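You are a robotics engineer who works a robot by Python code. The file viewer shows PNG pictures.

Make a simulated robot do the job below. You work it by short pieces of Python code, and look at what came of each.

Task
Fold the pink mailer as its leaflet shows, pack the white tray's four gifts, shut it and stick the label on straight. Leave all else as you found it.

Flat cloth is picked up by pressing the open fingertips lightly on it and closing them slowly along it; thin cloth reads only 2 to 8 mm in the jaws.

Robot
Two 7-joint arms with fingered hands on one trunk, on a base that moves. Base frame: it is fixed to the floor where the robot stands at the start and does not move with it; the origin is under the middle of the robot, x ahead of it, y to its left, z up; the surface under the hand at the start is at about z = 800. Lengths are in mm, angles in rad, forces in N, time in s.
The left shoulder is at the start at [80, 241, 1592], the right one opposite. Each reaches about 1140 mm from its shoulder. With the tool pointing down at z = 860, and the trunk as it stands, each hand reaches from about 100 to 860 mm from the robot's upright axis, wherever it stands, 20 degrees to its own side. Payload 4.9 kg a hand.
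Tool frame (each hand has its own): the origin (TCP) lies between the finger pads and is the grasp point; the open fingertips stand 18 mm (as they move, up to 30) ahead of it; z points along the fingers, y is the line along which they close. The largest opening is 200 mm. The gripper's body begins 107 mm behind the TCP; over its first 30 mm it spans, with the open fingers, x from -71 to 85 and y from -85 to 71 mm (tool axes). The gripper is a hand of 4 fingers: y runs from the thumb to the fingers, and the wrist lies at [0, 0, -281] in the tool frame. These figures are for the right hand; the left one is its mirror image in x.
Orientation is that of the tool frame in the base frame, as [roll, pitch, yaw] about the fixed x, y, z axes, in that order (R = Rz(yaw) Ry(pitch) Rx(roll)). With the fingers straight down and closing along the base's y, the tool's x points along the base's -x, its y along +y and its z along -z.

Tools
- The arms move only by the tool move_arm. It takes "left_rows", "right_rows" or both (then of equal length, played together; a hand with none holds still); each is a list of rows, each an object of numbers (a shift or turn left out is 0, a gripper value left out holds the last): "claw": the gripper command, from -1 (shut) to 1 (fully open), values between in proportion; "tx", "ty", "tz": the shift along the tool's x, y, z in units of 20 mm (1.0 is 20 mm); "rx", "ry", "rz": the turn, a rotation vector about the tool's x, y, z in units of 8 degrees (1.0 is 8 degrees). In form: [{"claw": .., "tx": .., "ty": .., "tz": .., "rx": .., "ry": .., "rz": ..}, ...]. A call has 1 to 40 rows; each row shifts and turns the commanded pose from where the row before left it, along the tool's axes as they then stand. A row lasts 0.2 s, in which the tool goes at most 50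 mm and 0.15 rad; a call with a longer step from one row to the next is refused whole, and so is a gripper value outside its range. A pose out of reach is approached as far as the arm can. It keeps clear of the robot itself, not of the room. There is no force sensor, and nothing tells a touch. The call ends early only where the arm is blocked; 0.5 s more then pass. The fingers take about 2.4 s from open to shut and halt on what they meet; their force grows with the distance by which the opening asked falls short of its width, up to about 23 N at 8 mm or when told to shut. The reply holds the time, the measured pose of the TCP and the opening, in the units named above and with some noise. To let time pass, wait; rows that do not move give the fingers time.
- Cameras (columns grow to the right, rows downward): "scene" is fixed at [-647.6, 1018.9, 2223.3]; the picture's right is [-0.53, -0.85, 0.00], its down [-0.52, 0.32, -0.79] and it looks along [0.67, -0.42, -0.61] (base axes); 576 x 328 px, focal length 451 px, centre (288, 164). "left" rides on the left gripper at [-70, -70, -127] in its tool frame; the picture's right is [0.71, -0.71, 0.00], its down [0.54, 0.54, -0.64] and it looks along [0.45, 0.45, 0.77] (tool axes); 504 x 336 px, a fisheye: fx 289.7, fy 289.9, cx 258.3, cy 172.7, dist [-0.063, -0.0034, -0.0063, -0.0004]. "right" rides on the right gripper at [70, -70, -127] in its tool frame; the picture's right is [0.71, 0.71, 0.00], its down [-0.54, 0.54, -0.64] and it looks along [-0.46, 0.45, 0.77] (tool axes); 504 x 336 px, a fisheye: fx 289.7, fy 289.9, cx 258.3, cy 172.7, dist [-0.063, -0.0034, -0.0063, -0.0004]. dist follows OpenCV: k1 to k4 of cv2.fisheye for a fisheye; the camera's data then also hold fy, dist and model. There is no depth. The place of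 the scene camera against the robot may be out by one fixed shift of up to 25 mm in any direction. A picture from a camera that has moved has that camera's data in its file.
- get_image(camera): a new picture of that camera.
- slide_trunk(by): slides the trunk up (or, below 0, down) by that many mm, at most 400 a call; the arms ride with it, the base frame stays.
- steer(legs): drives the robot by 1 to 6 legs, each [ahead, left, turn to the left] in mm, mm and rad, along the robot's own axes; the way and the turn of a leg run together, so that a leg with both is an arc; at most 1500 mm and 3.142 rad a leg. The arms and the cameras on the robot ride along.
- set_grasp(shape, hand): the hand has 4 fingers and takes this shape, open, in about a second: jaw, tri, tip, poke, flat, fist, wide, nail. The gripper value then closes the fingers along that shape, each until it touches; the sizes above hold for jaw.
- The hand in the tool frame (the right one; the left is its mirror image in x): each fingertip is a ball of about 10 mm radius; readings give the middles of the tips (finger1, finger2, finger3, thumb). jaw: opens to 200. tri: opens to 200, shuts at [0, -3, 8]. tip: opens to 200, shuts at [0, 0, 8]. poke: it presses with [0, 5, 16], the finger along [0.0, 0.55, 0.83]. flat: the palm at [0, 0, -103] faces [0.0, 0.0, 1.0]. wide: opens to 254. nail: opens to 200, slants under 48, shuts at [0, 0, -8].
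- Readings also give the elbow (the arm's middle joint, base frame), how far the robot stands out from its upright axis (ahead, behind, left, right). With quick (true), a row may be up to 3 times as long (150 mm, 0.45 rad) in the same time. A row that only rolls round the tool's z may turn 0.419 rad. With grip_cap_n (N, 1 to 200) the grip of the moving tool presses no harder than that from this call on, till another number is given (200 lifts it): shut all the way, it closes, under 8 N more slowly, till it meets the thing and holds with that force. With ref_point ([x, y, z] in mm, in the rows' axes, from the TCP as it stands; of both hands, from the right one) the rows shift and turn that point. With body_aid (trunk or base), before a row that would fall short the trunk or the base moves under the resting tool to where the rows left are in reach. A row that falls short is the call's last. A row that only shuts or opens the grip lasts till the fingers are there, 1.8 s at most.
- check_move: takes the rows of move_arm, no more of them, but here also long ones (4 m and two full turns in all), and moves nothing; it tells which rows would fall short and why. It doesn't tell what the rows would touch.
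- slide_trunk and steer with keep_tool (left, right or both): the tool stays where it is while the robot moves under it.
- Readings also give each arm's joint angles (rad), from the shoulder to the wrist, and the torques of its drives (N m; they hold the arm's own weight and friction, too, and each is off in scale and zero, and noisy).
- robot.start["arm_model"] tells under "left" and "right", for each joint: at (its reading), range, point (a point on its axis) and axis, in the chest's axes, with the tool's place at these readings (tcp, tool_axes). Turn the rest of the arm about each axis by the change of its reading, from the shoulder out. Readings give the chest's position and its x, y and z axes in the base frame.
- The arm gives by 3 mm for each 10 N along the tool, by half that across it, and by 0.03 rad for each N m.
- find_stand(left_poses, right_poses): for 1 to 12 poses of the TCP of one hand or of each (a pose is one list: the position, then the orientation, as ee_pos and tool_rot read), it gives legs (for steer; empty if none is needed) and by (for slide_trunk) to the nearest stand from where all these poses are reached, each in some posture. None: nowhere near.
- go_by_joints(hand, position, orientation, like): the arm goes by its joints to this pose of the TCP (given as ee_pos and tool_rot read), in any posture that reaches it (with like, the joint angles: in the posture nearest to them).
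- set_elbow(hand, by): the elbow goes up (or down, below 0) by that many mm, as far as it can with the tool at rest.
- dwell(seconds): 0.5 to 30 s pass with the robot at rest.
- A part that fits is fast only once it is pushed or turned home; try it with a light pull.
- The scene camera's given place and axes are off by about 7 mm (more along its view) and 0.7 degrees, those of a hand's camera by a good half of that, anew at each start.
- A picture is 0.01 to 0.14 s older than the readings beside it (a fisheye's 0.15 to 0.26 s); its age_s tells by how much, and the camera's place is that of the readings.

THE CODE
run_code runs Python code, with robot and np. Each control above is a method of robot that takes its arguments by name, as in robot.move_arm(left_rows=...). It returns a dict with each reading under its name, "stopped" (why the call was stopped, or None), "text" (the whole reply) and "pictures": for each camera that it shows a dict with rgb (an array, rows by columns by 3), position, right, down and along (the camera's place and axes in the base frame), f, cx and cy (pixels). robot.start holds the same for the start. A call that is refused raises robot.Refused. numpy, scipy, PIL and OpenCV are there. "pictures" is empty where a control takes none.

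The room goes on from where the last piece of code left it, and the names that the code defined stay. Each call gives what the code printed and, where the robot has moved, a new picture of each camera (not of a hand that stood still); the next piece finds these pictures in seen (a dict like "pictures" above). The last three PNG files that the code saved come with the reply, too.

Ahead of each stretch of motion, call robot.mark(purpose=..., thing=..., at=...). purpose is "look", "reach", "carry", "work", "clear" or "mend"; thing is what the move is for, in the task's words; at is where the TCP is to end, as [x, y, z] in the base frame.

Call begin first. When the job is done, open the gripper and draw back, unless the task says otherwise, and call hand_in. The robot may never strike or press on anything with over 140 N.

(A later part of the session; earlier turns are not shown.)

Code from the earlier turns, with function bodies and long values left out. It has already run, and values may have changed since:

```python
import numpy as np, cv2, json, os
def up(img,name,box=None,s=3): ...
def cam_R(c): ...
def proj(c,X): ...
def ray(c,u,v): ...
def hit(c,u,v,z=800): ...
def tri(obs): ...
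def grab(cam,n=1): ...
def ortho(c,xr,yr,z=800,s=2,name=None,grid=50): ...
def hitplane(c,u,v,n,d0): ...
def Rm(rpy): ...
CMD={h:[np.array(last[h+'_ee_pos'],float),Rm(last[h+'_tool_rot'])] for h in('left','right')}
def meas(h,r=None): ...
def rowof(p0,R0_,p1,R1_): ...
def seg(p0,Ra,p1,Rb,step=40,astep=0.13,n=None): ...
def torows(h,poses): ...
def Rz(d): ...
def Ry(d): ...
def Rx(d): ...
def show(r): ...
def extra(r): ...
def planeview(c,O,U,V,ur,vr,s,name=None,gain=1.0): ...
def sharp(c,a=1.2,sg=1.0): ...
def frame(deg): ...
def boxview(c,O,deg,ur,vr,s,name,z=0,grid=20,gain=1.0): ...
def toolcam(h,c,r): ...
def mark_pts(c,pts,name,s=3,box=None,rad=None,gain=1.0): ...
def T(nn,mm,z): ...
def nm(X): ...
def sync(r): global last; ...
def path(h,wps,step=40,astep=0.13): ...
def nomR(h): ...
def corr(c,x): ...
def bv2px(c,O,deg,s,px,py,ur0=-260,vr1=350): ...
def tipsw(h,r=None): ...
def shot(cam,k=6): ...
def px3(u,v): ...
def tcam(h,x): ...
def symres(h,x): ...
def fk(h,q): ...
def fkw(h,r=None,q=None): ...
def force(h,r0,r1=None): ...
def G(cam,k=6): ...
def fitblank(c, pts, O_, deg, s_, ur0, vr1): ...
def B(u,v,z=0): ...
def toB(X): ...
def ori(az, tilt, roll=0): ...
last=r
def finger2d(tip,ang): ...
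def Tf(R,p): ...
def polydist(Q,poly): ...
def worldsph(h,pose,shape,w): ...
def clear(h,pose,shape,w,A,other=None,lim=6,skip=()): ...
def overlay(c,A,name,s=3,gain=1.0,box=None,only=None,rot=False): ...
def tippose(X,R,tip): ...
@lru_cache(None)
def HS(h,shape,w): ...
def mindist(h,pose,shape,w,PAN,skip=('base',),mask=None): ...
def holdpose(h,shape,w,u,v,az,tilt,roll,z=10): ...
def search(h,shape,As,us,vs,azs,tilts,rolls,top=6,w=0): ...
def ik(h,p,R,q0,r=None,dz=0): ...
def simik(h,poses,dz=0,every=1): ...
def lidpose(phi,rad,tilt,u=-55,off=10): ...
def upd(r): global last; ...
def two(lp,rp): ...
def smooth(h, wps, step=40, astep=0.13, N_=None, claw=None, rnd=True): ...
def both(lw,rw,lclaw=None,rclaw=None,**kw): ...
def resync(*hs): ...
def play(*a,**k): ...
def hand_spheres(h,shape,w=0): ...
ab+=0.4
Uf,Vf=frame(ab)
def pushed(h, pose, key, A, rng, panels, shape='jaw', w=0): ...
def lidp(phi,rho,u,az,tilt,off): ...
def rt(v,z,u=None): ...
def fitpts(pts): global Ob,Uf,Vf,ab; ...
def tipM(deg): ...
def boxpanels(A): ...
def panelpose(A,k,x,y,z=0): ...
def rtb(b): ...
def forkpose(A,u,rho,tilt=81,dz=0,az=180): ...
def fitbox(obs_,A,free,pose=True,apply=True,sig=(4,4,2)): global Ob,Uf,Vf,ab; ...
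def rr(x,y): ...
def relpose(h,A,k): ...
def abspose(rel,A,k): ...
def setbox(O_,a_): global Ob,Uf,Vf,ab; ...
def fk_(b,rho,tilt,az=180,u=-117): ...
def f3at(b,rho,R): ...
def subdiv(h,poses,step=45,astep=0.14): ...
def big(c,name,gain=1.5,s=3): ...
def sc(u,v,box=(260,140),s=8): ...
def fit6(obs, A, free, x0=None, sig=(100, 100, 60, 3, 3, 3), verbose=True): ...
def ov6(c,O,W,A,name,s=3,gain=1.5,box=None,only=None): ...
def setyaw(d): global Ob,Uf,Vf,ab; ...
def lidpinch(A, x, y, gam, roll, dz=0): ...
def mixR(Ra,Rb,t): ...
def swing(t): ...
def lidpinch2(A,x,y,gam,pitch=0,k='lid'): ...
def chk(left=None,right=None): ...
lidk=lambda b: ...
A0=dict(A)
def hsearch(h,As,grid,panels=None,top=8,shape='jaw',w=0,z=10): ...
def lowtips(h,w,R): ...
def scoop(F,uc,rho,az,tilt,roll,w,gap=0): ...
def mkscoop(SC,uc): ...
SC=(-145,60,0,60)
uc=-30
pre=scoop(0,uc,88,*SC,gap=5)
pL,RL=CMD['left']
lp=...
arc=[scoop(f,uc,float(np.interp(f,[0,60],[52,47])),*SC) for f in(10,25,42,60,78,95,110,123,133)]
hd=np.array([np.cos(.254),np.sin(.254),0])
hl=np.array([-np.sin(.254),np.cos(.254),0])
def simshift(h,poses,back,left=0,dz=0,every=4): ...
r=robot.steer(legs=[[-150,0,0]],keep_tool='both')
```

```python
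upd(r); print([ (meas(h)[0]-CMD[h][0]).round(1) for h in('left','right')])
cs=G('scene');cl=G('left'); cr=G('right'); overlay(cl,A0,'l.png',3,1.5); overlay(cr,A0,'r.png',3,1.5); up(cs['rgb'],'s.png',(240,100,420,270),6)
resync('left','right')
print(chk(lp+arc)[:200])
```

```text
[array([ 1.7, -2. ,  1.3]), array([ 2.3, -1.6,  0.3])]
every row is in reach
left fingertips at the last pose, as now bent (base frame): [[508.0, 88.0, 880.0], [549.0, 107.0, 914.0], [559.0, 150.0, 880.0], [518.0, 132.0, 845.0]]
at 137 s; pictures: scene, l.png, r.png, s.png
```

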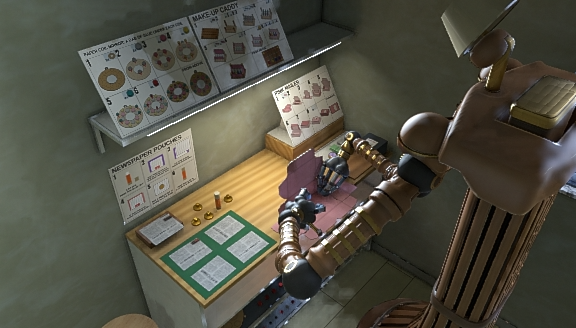

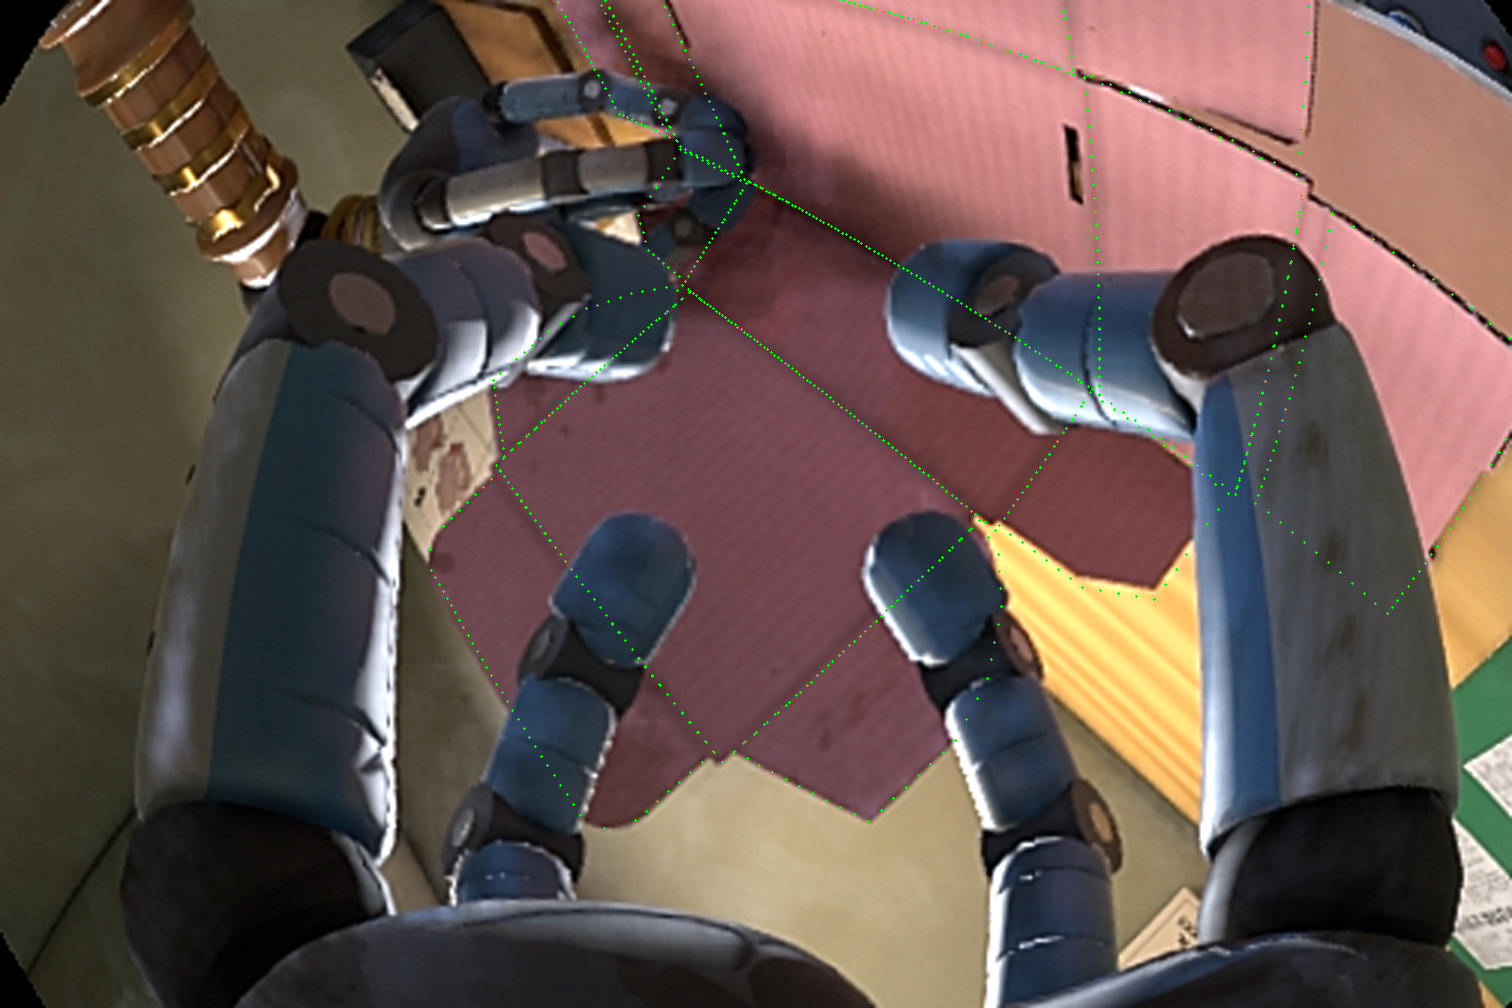

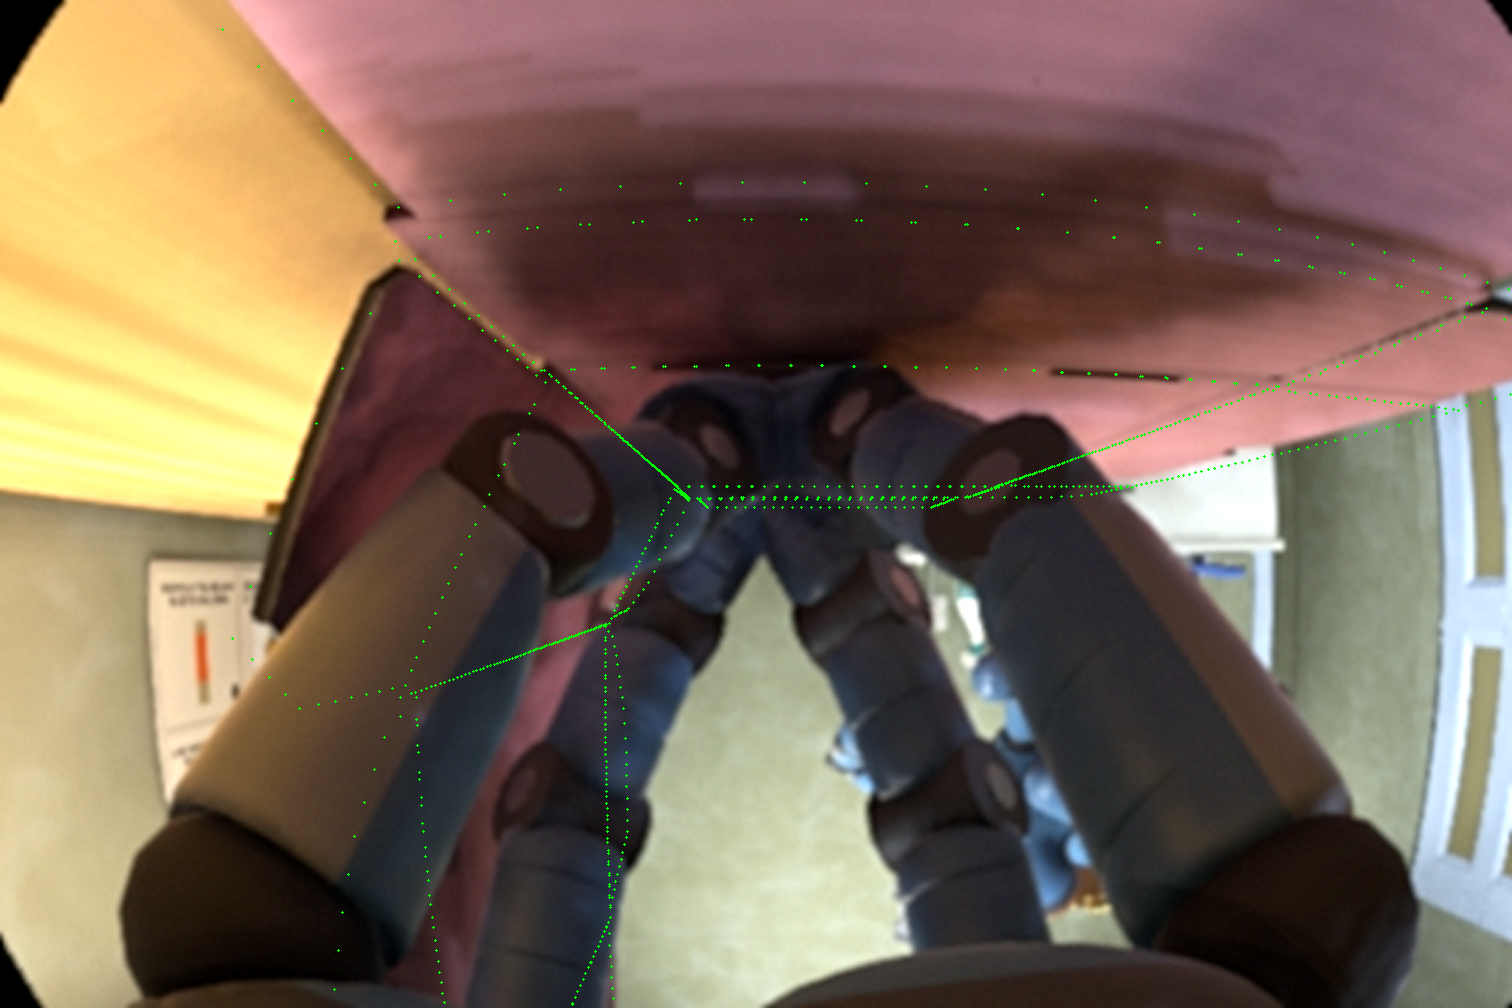

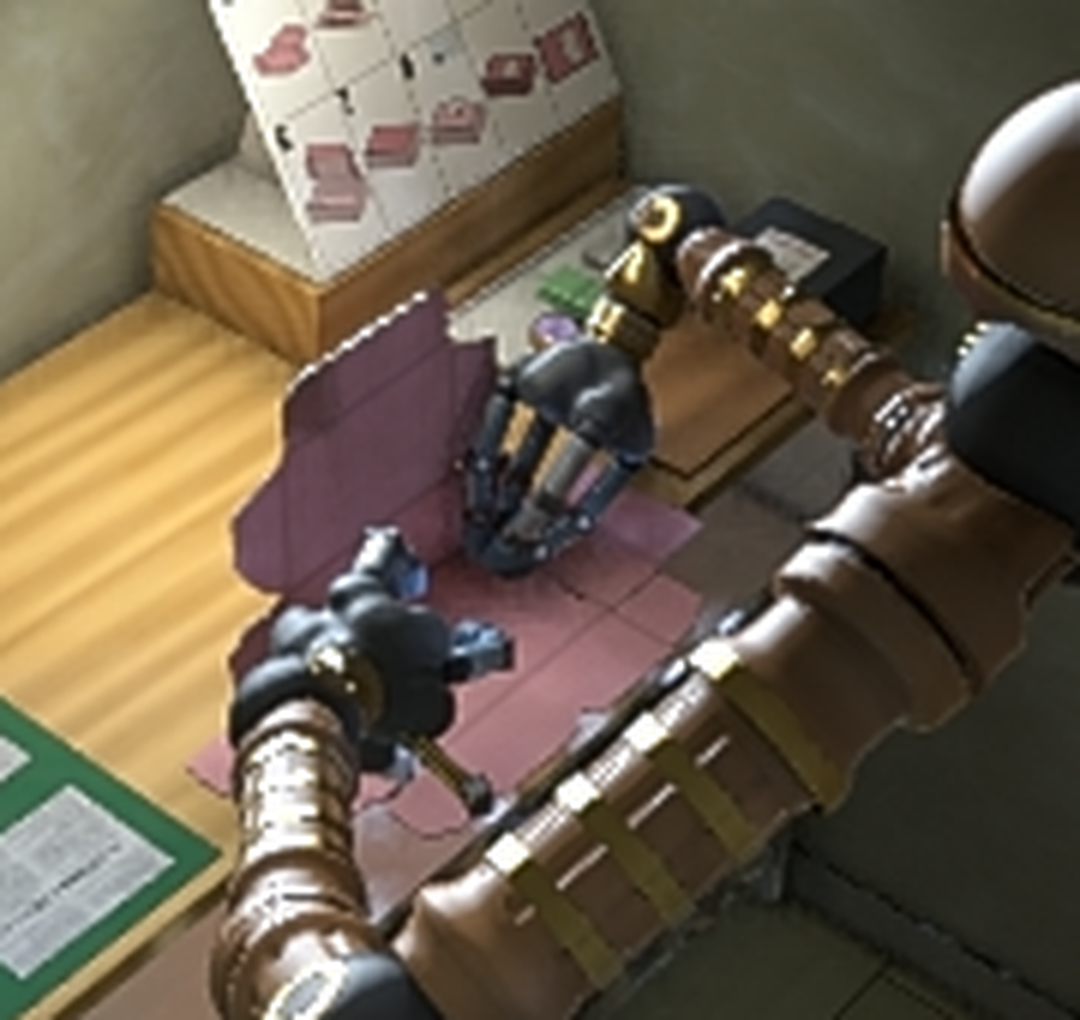

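```python
S2=cs
pR,RR=CMD['right']; r0=last
lp=smooth('left',[(pre[0]+[0,0,26]-Vf*5-Uf*10,mixR(CMD['left'][1],pre[1],.95)),scoop(0,uc,86,*SC,gap=7),scoop(0,uc,68,*SC,gap=7),scoop(0,uc,53,*SC,gap=6)],step=24,astep=0.12)
robot.mark(purpose='reach',thing='pink mailer: front wall',at=[float(x) for x in lp[-1][0]])
r=play(left=lp,right=[(pR-[0,0,1.5],RR),(pR-[0,0,3],RR)])
print(force('right',r0),toB(tipsw('right')).round(1),toB(tipsw('left')).round(1))
cl=G('left'); cr=G('right'); overlay(cl,A0,'l.png',2,1.5); overlay(cr,A0,'r.png',2,1.5)
```

```text
>> left joints allow a turn about the tool's z of: [4.712, -3.665]
  >> right joints allow a turn about the tool's z of: [6.283, -0.524]
left [453.5 103.5 822.2] err [-1.3  0.5 -1.4] [-0.1  0.1 -0. ] w 61.3 jaw q [ 1.58  0.79 -2.44  1.96  0.6  -0.29 -0.13]
right [623.8  37.2 823.7] err [-0.2  0.3  3.1] [ 0.2 -0.1  0.1] w 0.1 jaw q [-0.47  0.35  0.71  1.38  0.59 -1.8  -2.48]
t 139.3 stopped None
[-0.7 -0.5  5.6] [[85.7 22.8 10.7]
 [77.4 26.1 20.1]
 [77.3 38.6 21.1]
 [87.1 36.3 11.7]] [[   7.9 -143.4   14.2]
 [   1.   -98.7   50.1]
 [ -37.6  -77.2   14.9]
 [ -30.4 -121.8  -18.9]]
at 139 s; pictures: scene, left, l.png, r.png
```

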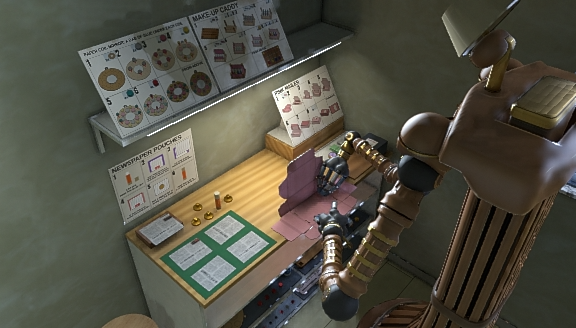

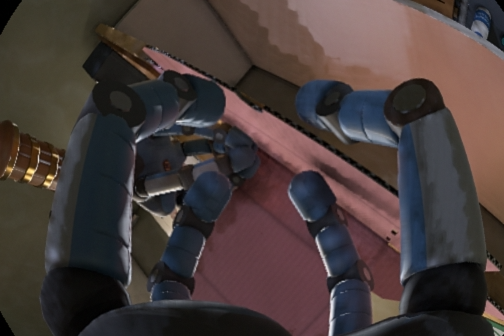

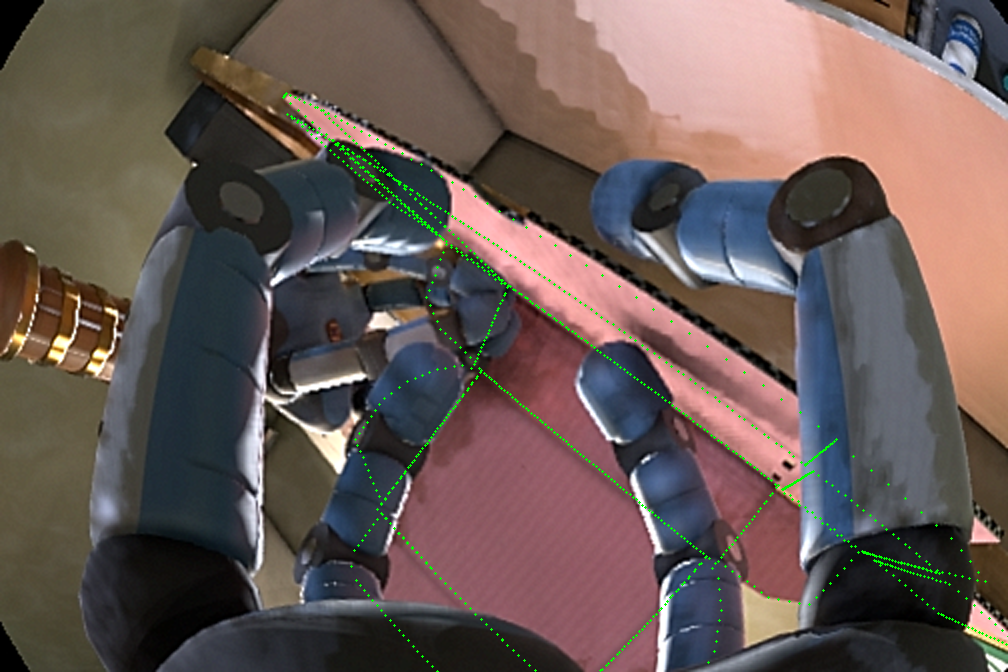

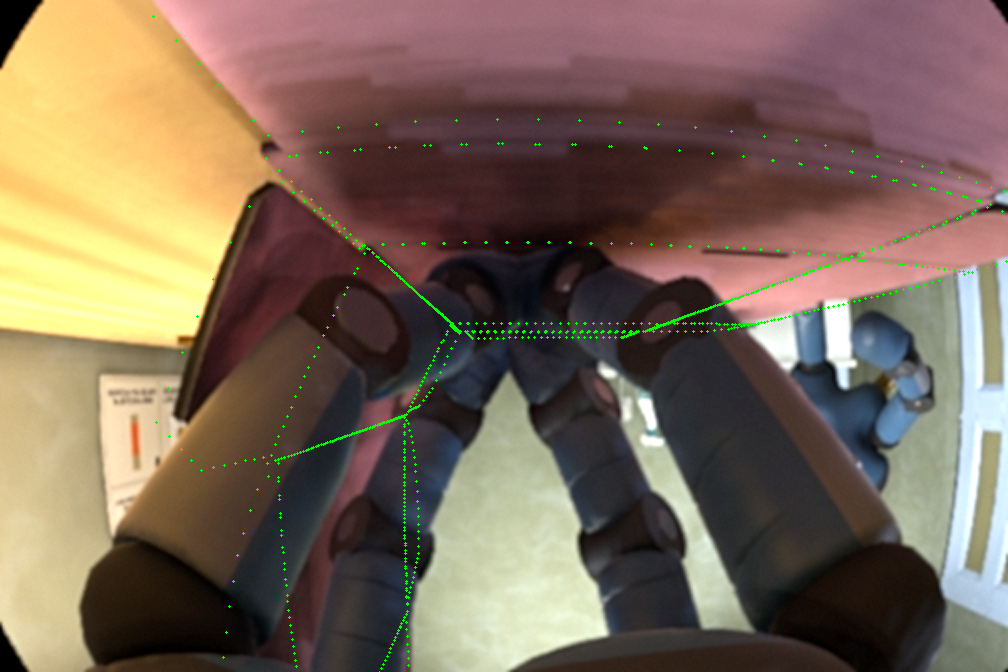

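```python
pR,RR=CMD['right']
arc=[scoop(f,uc,float(np.interp(f,[0,60],[50,47])),*SC) for f in(2,14,30,47,64,80,96,110,122,132)]
print(chk(arc)[:60])
robot.mark(purpose='work',thing='pink mailer: front wall',at=[float(x) for x in arc[-1][0]])
r=play(left=arc,right=[(pR-[0,0,2.5],RR)])
print(force('right',r0),toB(tipsw('right')).round(1),toB(tipsw('left')).round(1))
A={**A0,'F':132}
cs=G('scene');cl=G('left'); cr=G('right'); overlay(cl,A,'l.png',3,1.5); overlay(cr,A,'r.png',3,1.5); overlay(cs,A,'s.png',8,1.1,(260,140,400,270))
```

```text
every row is in reach
left fingertips at the last pose, as n
  >> left joints allow a turn about the tool's z of: [5.236, -3.665]
  >> right joints allow a turn about the tool's z of: [6.283, -0.524]
left [525.7 125.8 885.7] err [-1.8  2.2  1.1] [0.2 0.5 0.1] w 59.2 jaw q [ 1.4   0.83 -2.2   1.98  0.73 -0.4  -0.09]
right [625.5  35.9 822.6] err [ 1.5 -1.   4.5] [ 0.4 -0.6 -0.2] w 0.1 jaw q [-0.47  0.35  0.71  1.38  0.6  -1.8  -2.48]
t 141.8 stopped None
[ 5.2 -0.1  9.5] [[87.8 24.6 10.3]
 [79.1 27.5 19. ]
 [79.1 39.9 20. ]
 [88.8 37.6 10.6]] [[  6.1 -67.8  77.7]
 [ -0.6 -22.9 113.3]
 [-39.5  -1.7  78.3]
 [-32.  -45.7  48.3]]
at 142 s; pictures: scene, left, l.png, r.png, s.png
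```

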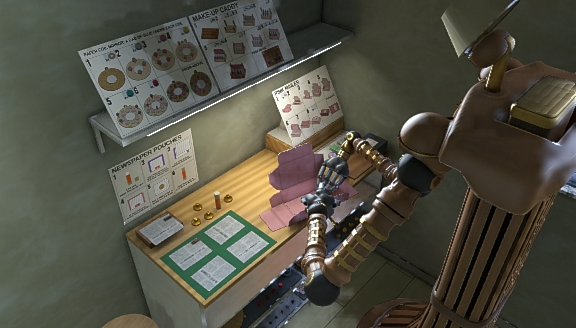

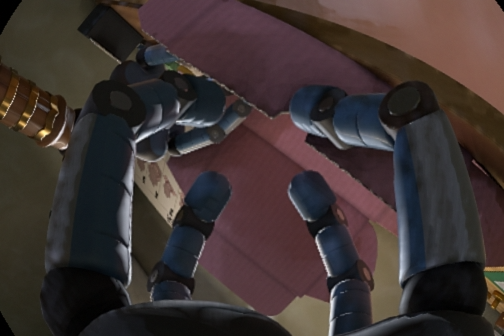

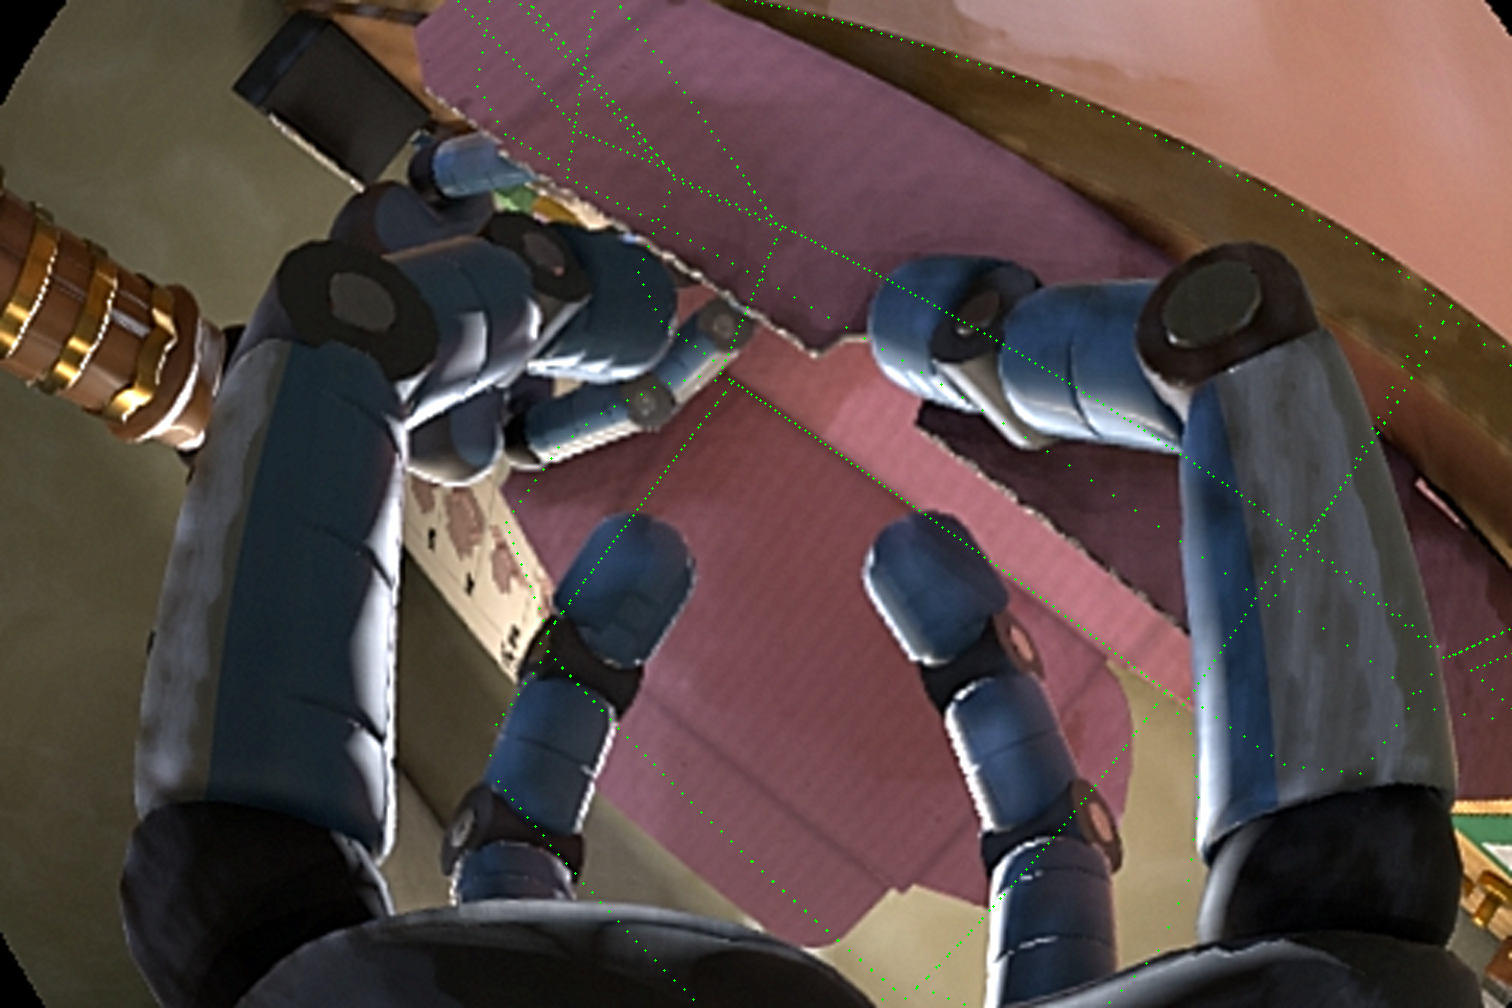

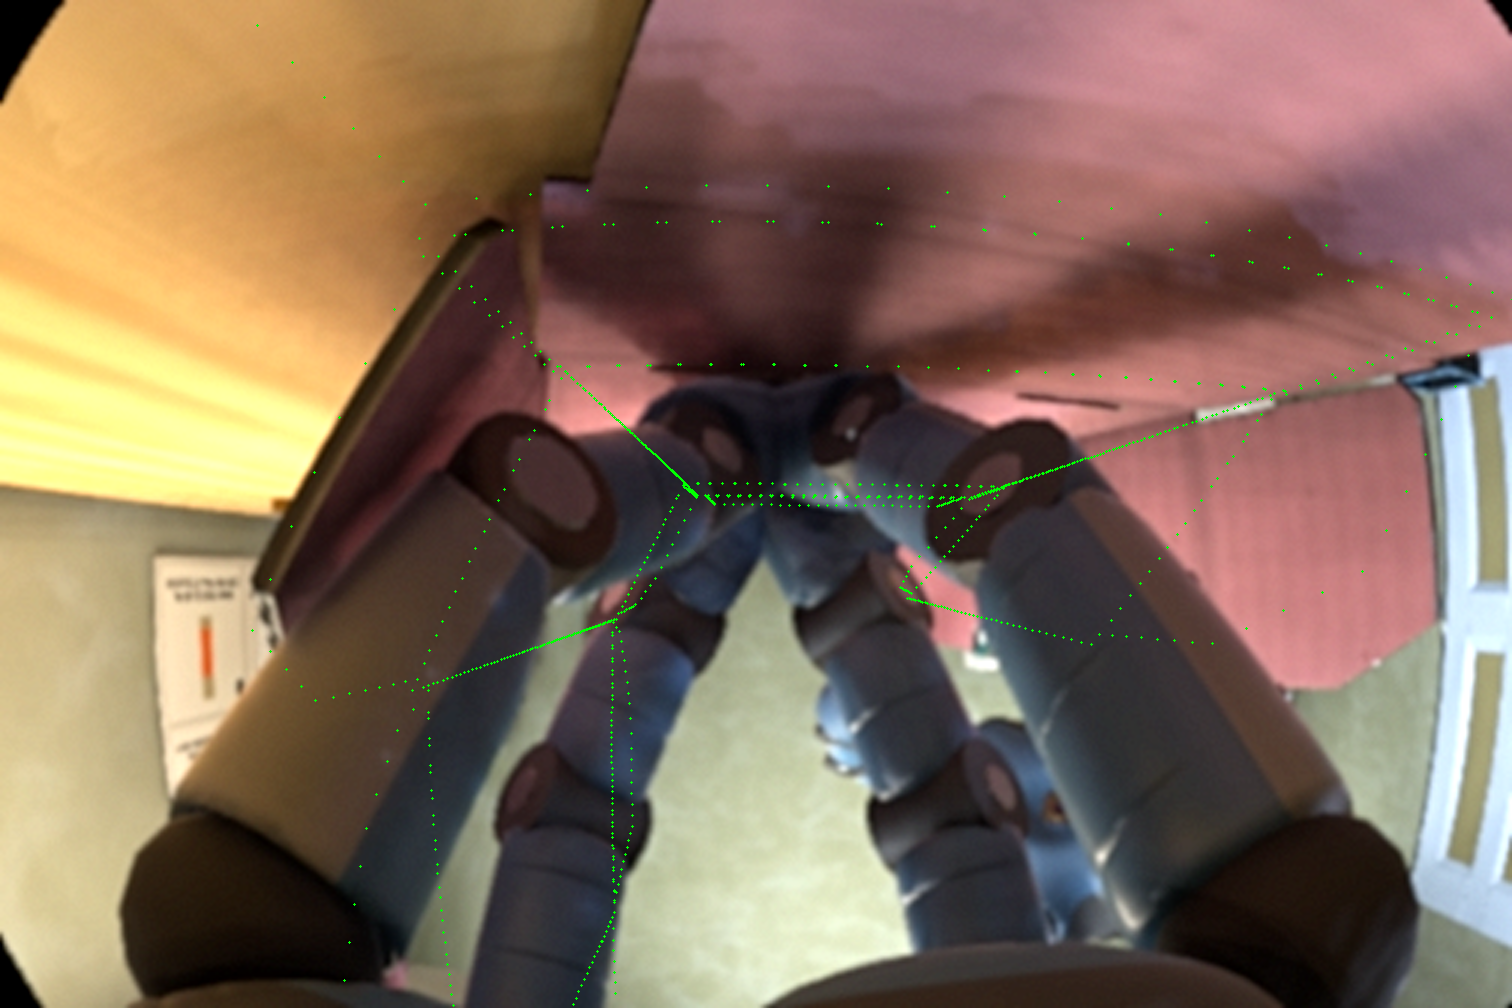

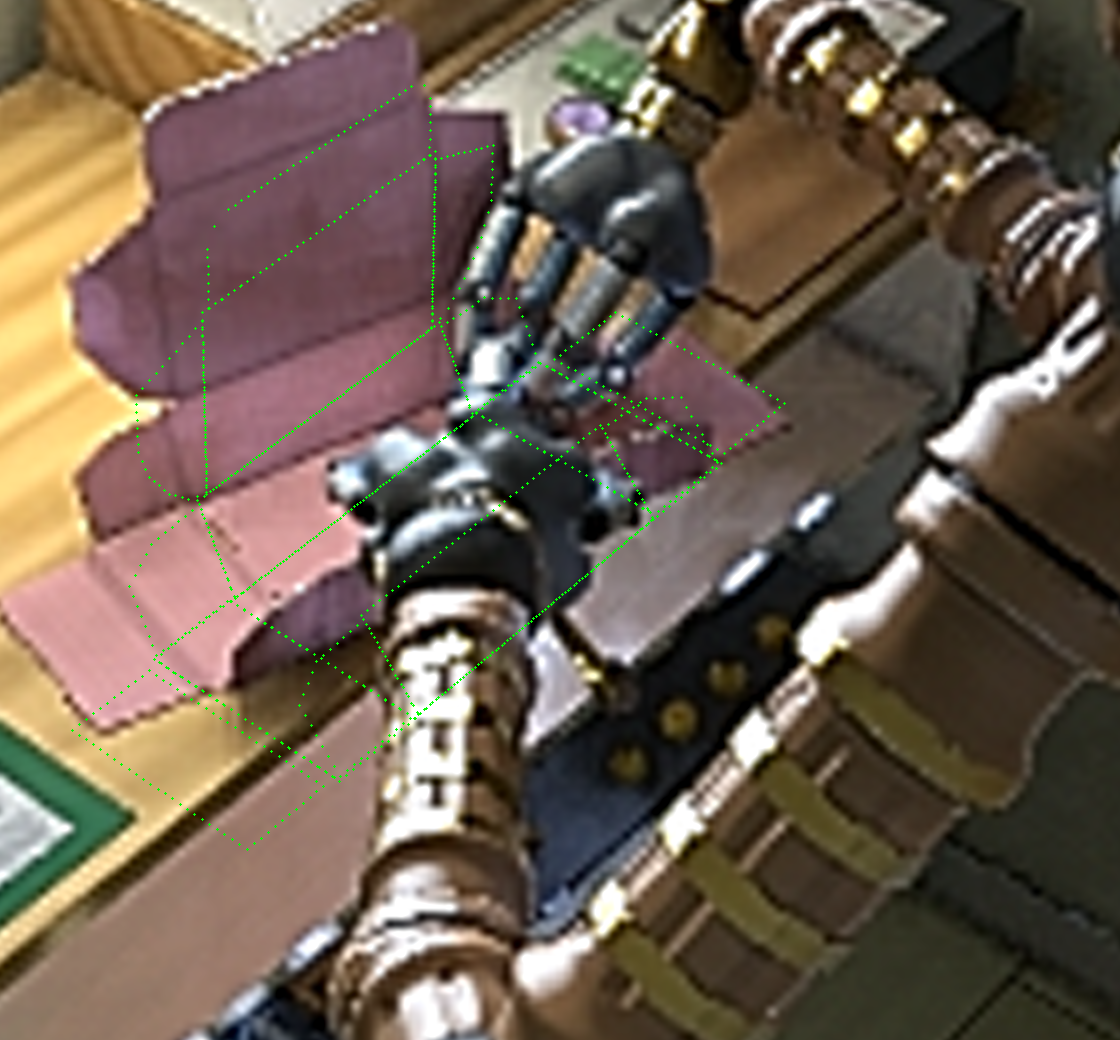

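```python
obs=[(cl,('lid',-98.5,130),px3(905,890)),(cl,('lid',-98.5,0),px3(1108,660)),(cl,('eFR',46,64),px3(416,33)),
(cr,('base',102.4,-49),px3(1119,406)),(cr,('base',102.4,-21.5),px3(1020,396)),(cr,('base',102.4,49),px3(650,369)),(cr,('oR',-68,62.5),px3(543,187)),(cr,('sR',-64,0),px3(592,190)),(cr,('base',109.5,67.5),px3(543,362)),(cr,('eBR',-1.5,64),px3(497,228)),(cr,('eBR',-46,64),px3(272,590)),
(cr,('eFR',1.5,64),px3(1398,380)),(cr,('eFR',46,64),px3(1440,622)),
(cs,('iL',-64,61),sc(100,733)),(cs,('iL',64,61),sc(2,603)),(cs,('lid',-98.5,0),sc(165,402)),(cs,('lid',-98.5,130),sc(152,205)),(cs,('iR',64,61),sc(793,424))]
print(boxpanels({})['eFR'][1],boxpanels({})['iL'][0][:3,:3].round())
obs_h=[o for o in obs if o[0] is not cs]
O,W,A2,x=fit6(obs_h,{**A0,'F':90},['B','lid','F'],x0=[0,30,-18,0,0,0],sig=(300,300,100,5,5,5))
ov6(cs,O,W,A2,'s.png',8,1.1,(250,140,390,270)); ov6(cl,O,W,A2,'l.png'); ov6(cr,O,W,A2,'r.png')
```

```text
[[ 1.5  0. ]
 [ 1.5 64. ]
 [46.  64. ]
 [59.  40. ]
 [61.   0. ]] [[ 0. -1.  0.]
 [ 1.  0.  0.]
 [ 0.  0.  1.]]
x [ -6.2  32.7 -15.3   0.1   0.6   0.7  55.   21.6  81.2] O [611.8 -29.3 803.7] yaw 0.5 res [-0.1, -0.0, 0.6, 0.9, -2.3, 1.0, -0.8, 0.0, -2.4, -0.3, -0.4, -0.1, 0.1, 0.9, -0.6, 0.8, -0.3, -1.2, 4.0, -1.1, -1.4, 0.8, 2.0, -2.4, -0.5, 0.1]
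at 142 s; pictures: s.png, l.png, r.png
```

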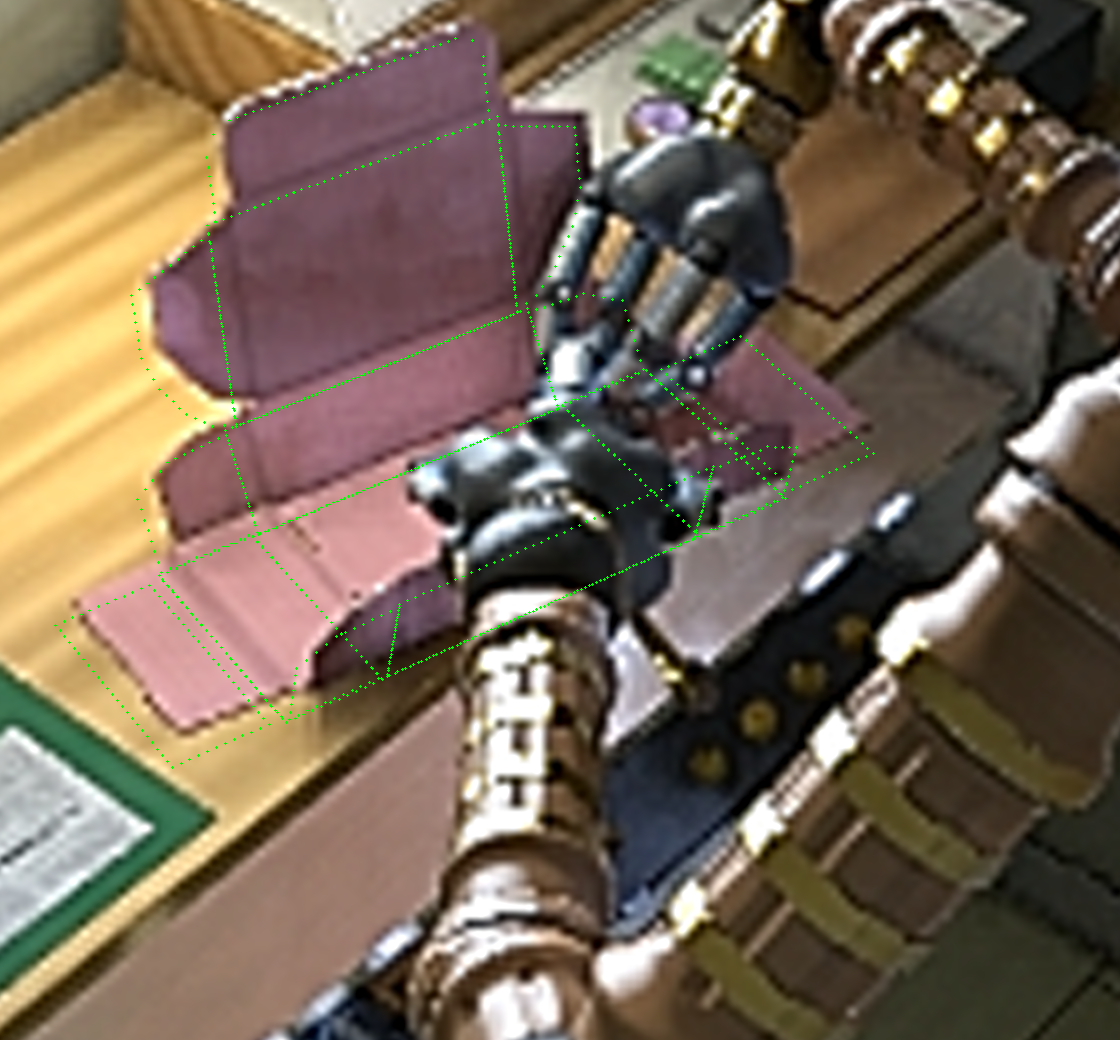

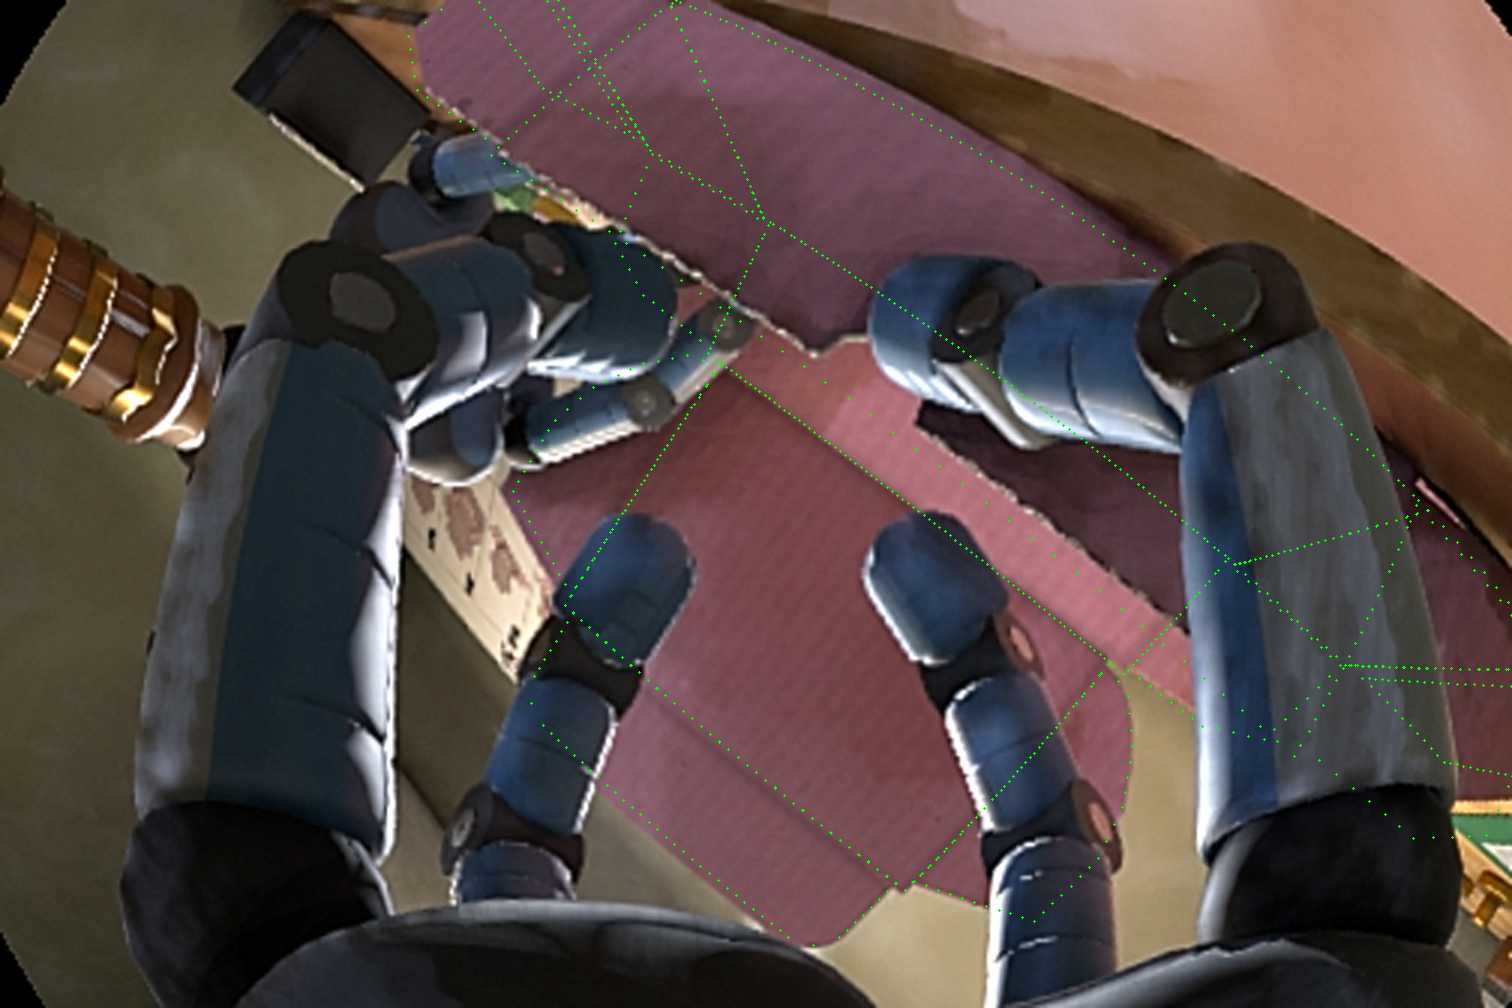

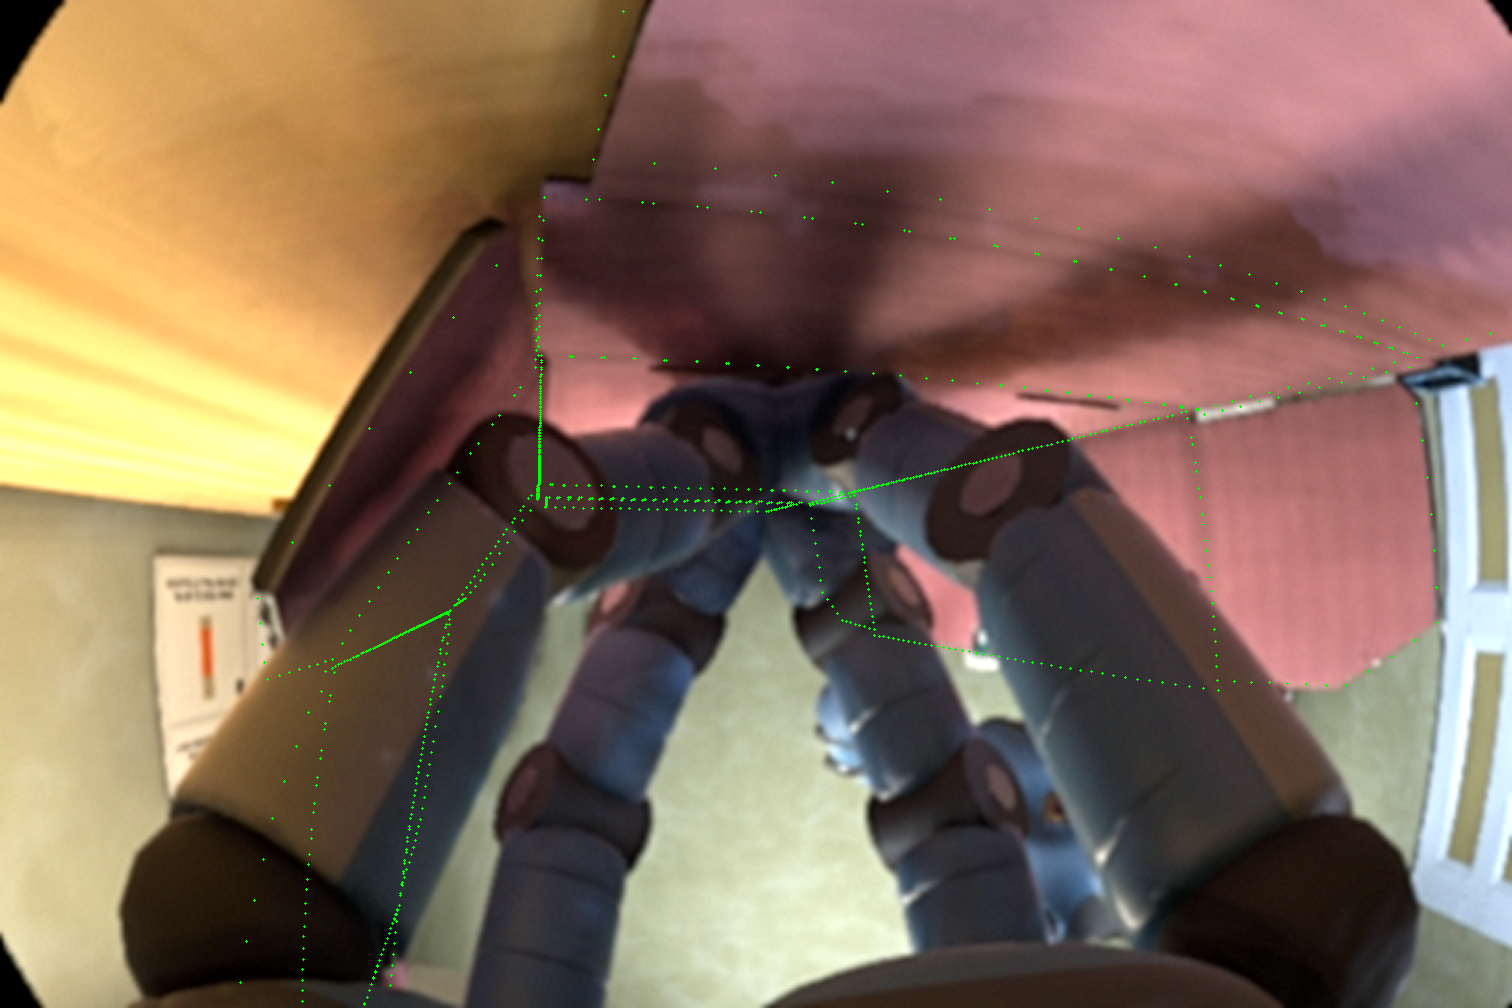

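```python
O,W,A2,x=fit6(obs_h,{**A0,'F':90},['B','lid','F'],x0=[0,30,-18,0,0,0],sig=(300,300,100,.01,.01,.01))
setbox(O,ab+x[2]); A=A2; print(A)
print(toB(tipsw('right')).round(1),toB(tipsw('left')).round(1))
pR=meas('right')
def push(h,A,k,x,y,R,w=0,gap=0,side=-1):
    # hand placed so that its nearest fingertip touches the outer (side -1) or inner face of panel k at (x,y)
    P,names=HS(h,'jaw',w); ti=[i for i,k_ in enumerate(names) if k_.endswith('tip')]
    X,Rp=panelpose(A,k,x,y,(-12-gap) if side<0 else (10+gap)); Q=P[ti,:3]@R.T; d=-side*(Q@Rp[:,2])
    wt=np.exp((d-d.max())/2.); c=(Q*wt[:,None]).sum(0)/wt.sum(); c=c+Rp[:,2]*((Q[d.argmax()]-c)@Rp[:,2])
    return X-c,R
for az,tilt,roll,w,uc in [(-130,60,0,60,60),(-130,60,0,0,75),(-120,60,0,0,75),(-130,70,0,0,75),(-115,65,0,0,75),(-130,60,0,0,60)]:
    print(az,tilt,roll,w,uc)
    for f in(80,100,120,136):
        ps=scoop(f,uc,47,az,tilt,roll,w) if w else push('left',{'F':f},'F',-uc,47,ori(az,tilt,roll))
        print('   ',f,[c for c in clear('left',ps,'jaw',w,{**A,'F':f},other=('right',pR,'jaw',0),lim=5)])
print([clear('right',pR,'jaw',0,{**A,'F':f},lim=20,skip=('base','oR','sR','iR','table')) for f in(110,136)])
```

```text
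x [ -5.3  33.7 -15.7   0.    0.   -0.   56.2  21.8  79.5] O [612.8 -30.1 803. ] yaw 0.1 res [0.6, 0.2, 0.6, -0.6, -3.3, 1.1, -1.1, 0.4, -2.5, -0.1, -0.8, -0.1, 0.1, 1.3, -0.6, 1.2, -0.7, -1.2, 3.9, -0.7, -1.0, 2.2, 2.2, -1.2, -0.4, 1.0]
{'B': np.float64(56.150562630092054), 'lid': np.float64(21.77031070329862), 'F': np.float64(79.50213500966349)}
[[92.1 16.5 10.3]
 [82.9 16.9 19. ]
 [79.5 28.9 20. ]
 [89.5 29.3 10.6]] [[ 38.5 -94.6  77.7]
 [ 19.9 -53.2 113.3]
 [-23.3 -43.3  78.3]
 [ -4.2 -83.6  48.3]]
-130 60 0 60 60
    80 [('F', 'thtip', 0), ('F', 'thd', 4)]
    100 [('F', 'thtip', 0), ('F', 'thd', 4)]
    120 [('F', 'thtip', 0), ('F', 'thd', 3)]
    136 [('F', 'thtip', 0), ('F', 'thd', 2)]
-130 60 0 0 75
    80 [('F', 'f3tip', 0), ('F', 'f3d', 0), ('F', 'f2tip', 1), ('F', 'f2d', 2), ('F', 'f3m', 2)]
    100 [('F', 'f3tip', 0), ('F', 'f3d', 1), ('F', 'f2tip', 4)]
    120 [('F', 'f3tip', 0), ('F', 'f3d', 2), ('F', 'thtip', 4)]
    136 [('F', 'f3tip', 0), ('F', 'thtip', 0), ('F', 'f3d', 2), ('F', 'thd', 3)]
-120 60 0 0 75
    80 [('F', 'f2tip', 0), ('F', 'f3tip', 0), ('F', 'f2d', 1), ('F', 'f3d', 2)]
    100 [('F', 'f3tip', 0), ('F', 'f2tip', 2), ('F', 'f3d', 2)]
    120 [('F', 'f3tip', 0), ('F', 'f3d', 3), ('F', 'thtip', 3), ('F', 'f2tip', 5)]
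    136 [('F', 'f3tip', 0), ('F', 'thtip', 0), ('F', 'thd', 3), ('F', 'f3d', 3)]
-130 70 0 0 75
    80 [('F', 'f3tip', 0), ('F', 'f3d', 1), ('F', 'f2tip', 2), ('F', 'f2d', 3), ('F', 'f3m', 3)]
    100 [('F', 'f3tip', 0), ('F', 'f3d', 1), ('F', 'f2tip', 5)]
    120 [('F', 'f3tip', 0), ('F', 'f3d', 2), ('F', 'thtip', 3)]
    136 [('F', 'f3tip', 0), ('F', 'thtip', 0), ('F', 'thd', 2), ('F', 'f3d', 2)]
-115 65 0 0 75
    80 [('F', 'f2tip', 0), ('F', 'f3tip', 1), ('F', 'f2d', 1), ('F', 'f3d', 3)]
    100 [('F', 'f3tip', 0), ('F', 'f2tip', 2), ('F', 'f3d', 3)]
    120 [('F', 'f3tip', 0), ('F', 'thtip', 2), ('F', 'f3d', 3), ('F', 'f2tip', 4)]
    136 [('F', 'thtip', 0), ('F', 'f3tip', 1), ('F', 'thd', 3), ('F', 'f3d', 4)]
-130 60 0 0 60
    80 [('F', 'f3tip', 0), ('F', 'f3d', 0), ('F', 'f2tip', 1), ('F', 'f2d', 2), ('F', 'f3m', 2)]
    100 [('F', 'f3tip', 0), ('F', 'f3d', 1), ('F', 'f2tip', 4)]
    120 [('F', 'f3tip', 0), ('F', 'f3d', 2), ('F', 'thtip', 4)]
    136 [('F', 'f3tip', 0), ('F', 'thtip', 0), ('F', 'f3d', 2), ('F', 'thd', 3)]
[[('eBR', 'thp', 4), ('dR', 'palm', 4), ('eBR', 'thm', 6), ('B', 'thm', 13), ('B', 'thd', 16), ('eBR', 'thd', 16)], [('eBR', 'thp', 4), ('dR', 'palm', 4), ('eBR', 'thm', 6), ('B', 'thm', 13), ('F', 'f2m', 16), ('B', 'thd', 16), ('eBR', 'thd', 16), ('eFR', 'f2m', 18)]]
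at 142 s; pictures: none, as the robot has not moved
```

```python
SC=(-130,60,0,60)
seq=[(75,6,45),(76,28,45),(79,50,46),(88,68,47),(101,73,47),(114,74,47),(125,74,47),(134,74,47)]
arc=[scoop(f,u_,rho,*SC) for f,u_,rho in seq]
for (f,u_,rho),ps in zip(seq,arc): print(f,[c for c in clear('left',ps,'jaw',60,{**A,'F':f},other=('right',pR,'jaw',0),lim=15) if not c[1].startswith('th')])
arc=subdiv('left',arc); print(chk(arc)[:60])
```

```text
75 [('F', 'f1tip', 10)]
76 [('F', 'f1tip', 10)]
79 [('F', 'f1tip', 12)]
88 []
101 []
114 []
125 [('HAND f2p', 'f2tip', 22)]
134 [('HAND f2p', 'f2tip', 18)]
every row is in reach
left fingertips at the last pose, as n
at 142 s; pictures: scene
```

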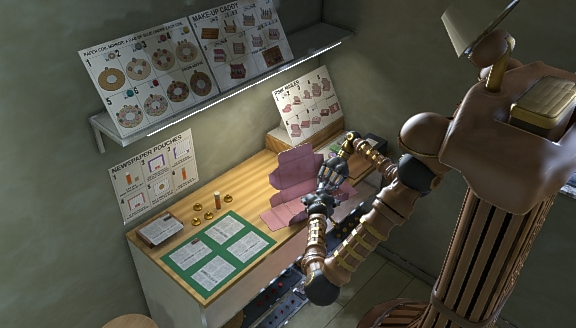

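```python
robot.mark(purpose='work',thing='pink mailer: front wall',at=[float(x) for x in arc[-1][0]])
pRc,RR=CMD['right']
r=play(left=arc,right=[(pRc-[0,0,1.0],RR)])
print(force('right',r0),toB(tipsw('right')).round(1),toB(tipsw('left')).round(1))
A={**A,'F':134}
cs=G('scene');cl=G('left'); cr=G('right'); overlay(cl,A,'l.png',3,1.5); overlay(cr,A,'r.png',3,1.5); overlay(cs,A,'s.png',8,1.1,(250,140,390,270))
```

```text
>> left joints allow a turn about the tool's z of: [5.236, -3.665]
  >> right joints allow a turn about the tool's z of: [6.283, -0.524]
left [565.   45.4 884.5] err [-1.4 -1.7  0.7] [0.1 0.5 0. ] w 60.4 jaw q [ 1.28  0.63 -2.08  1.92  0.64 -0.53 -0.11]
right [625.6  35.7 822.5] err [ 1.6 -1.2  5.4] [ 0.3 -0.4  0. ] w 0.1 jaw q [-0.47  0.35  0.71  1.38  0.6  -1.8  -2.48]
t 143.9 stopped None
[ 3.1 -0.2 11.7] [[92.3 16.5 10.2]
 [83.1 17.  18.9]
 [79.7 28.9 19.9]
 [89.7 29.4 10.5]] [[118.7 -55.9  76.5]
 [100.5 -14.2 112.1]
 [ 57.5  -3.8  77.1]
 [ 76.3 -44.6  46. ]]
at 144 s; pictures: scene, left, l.png, r.png, s.png
```

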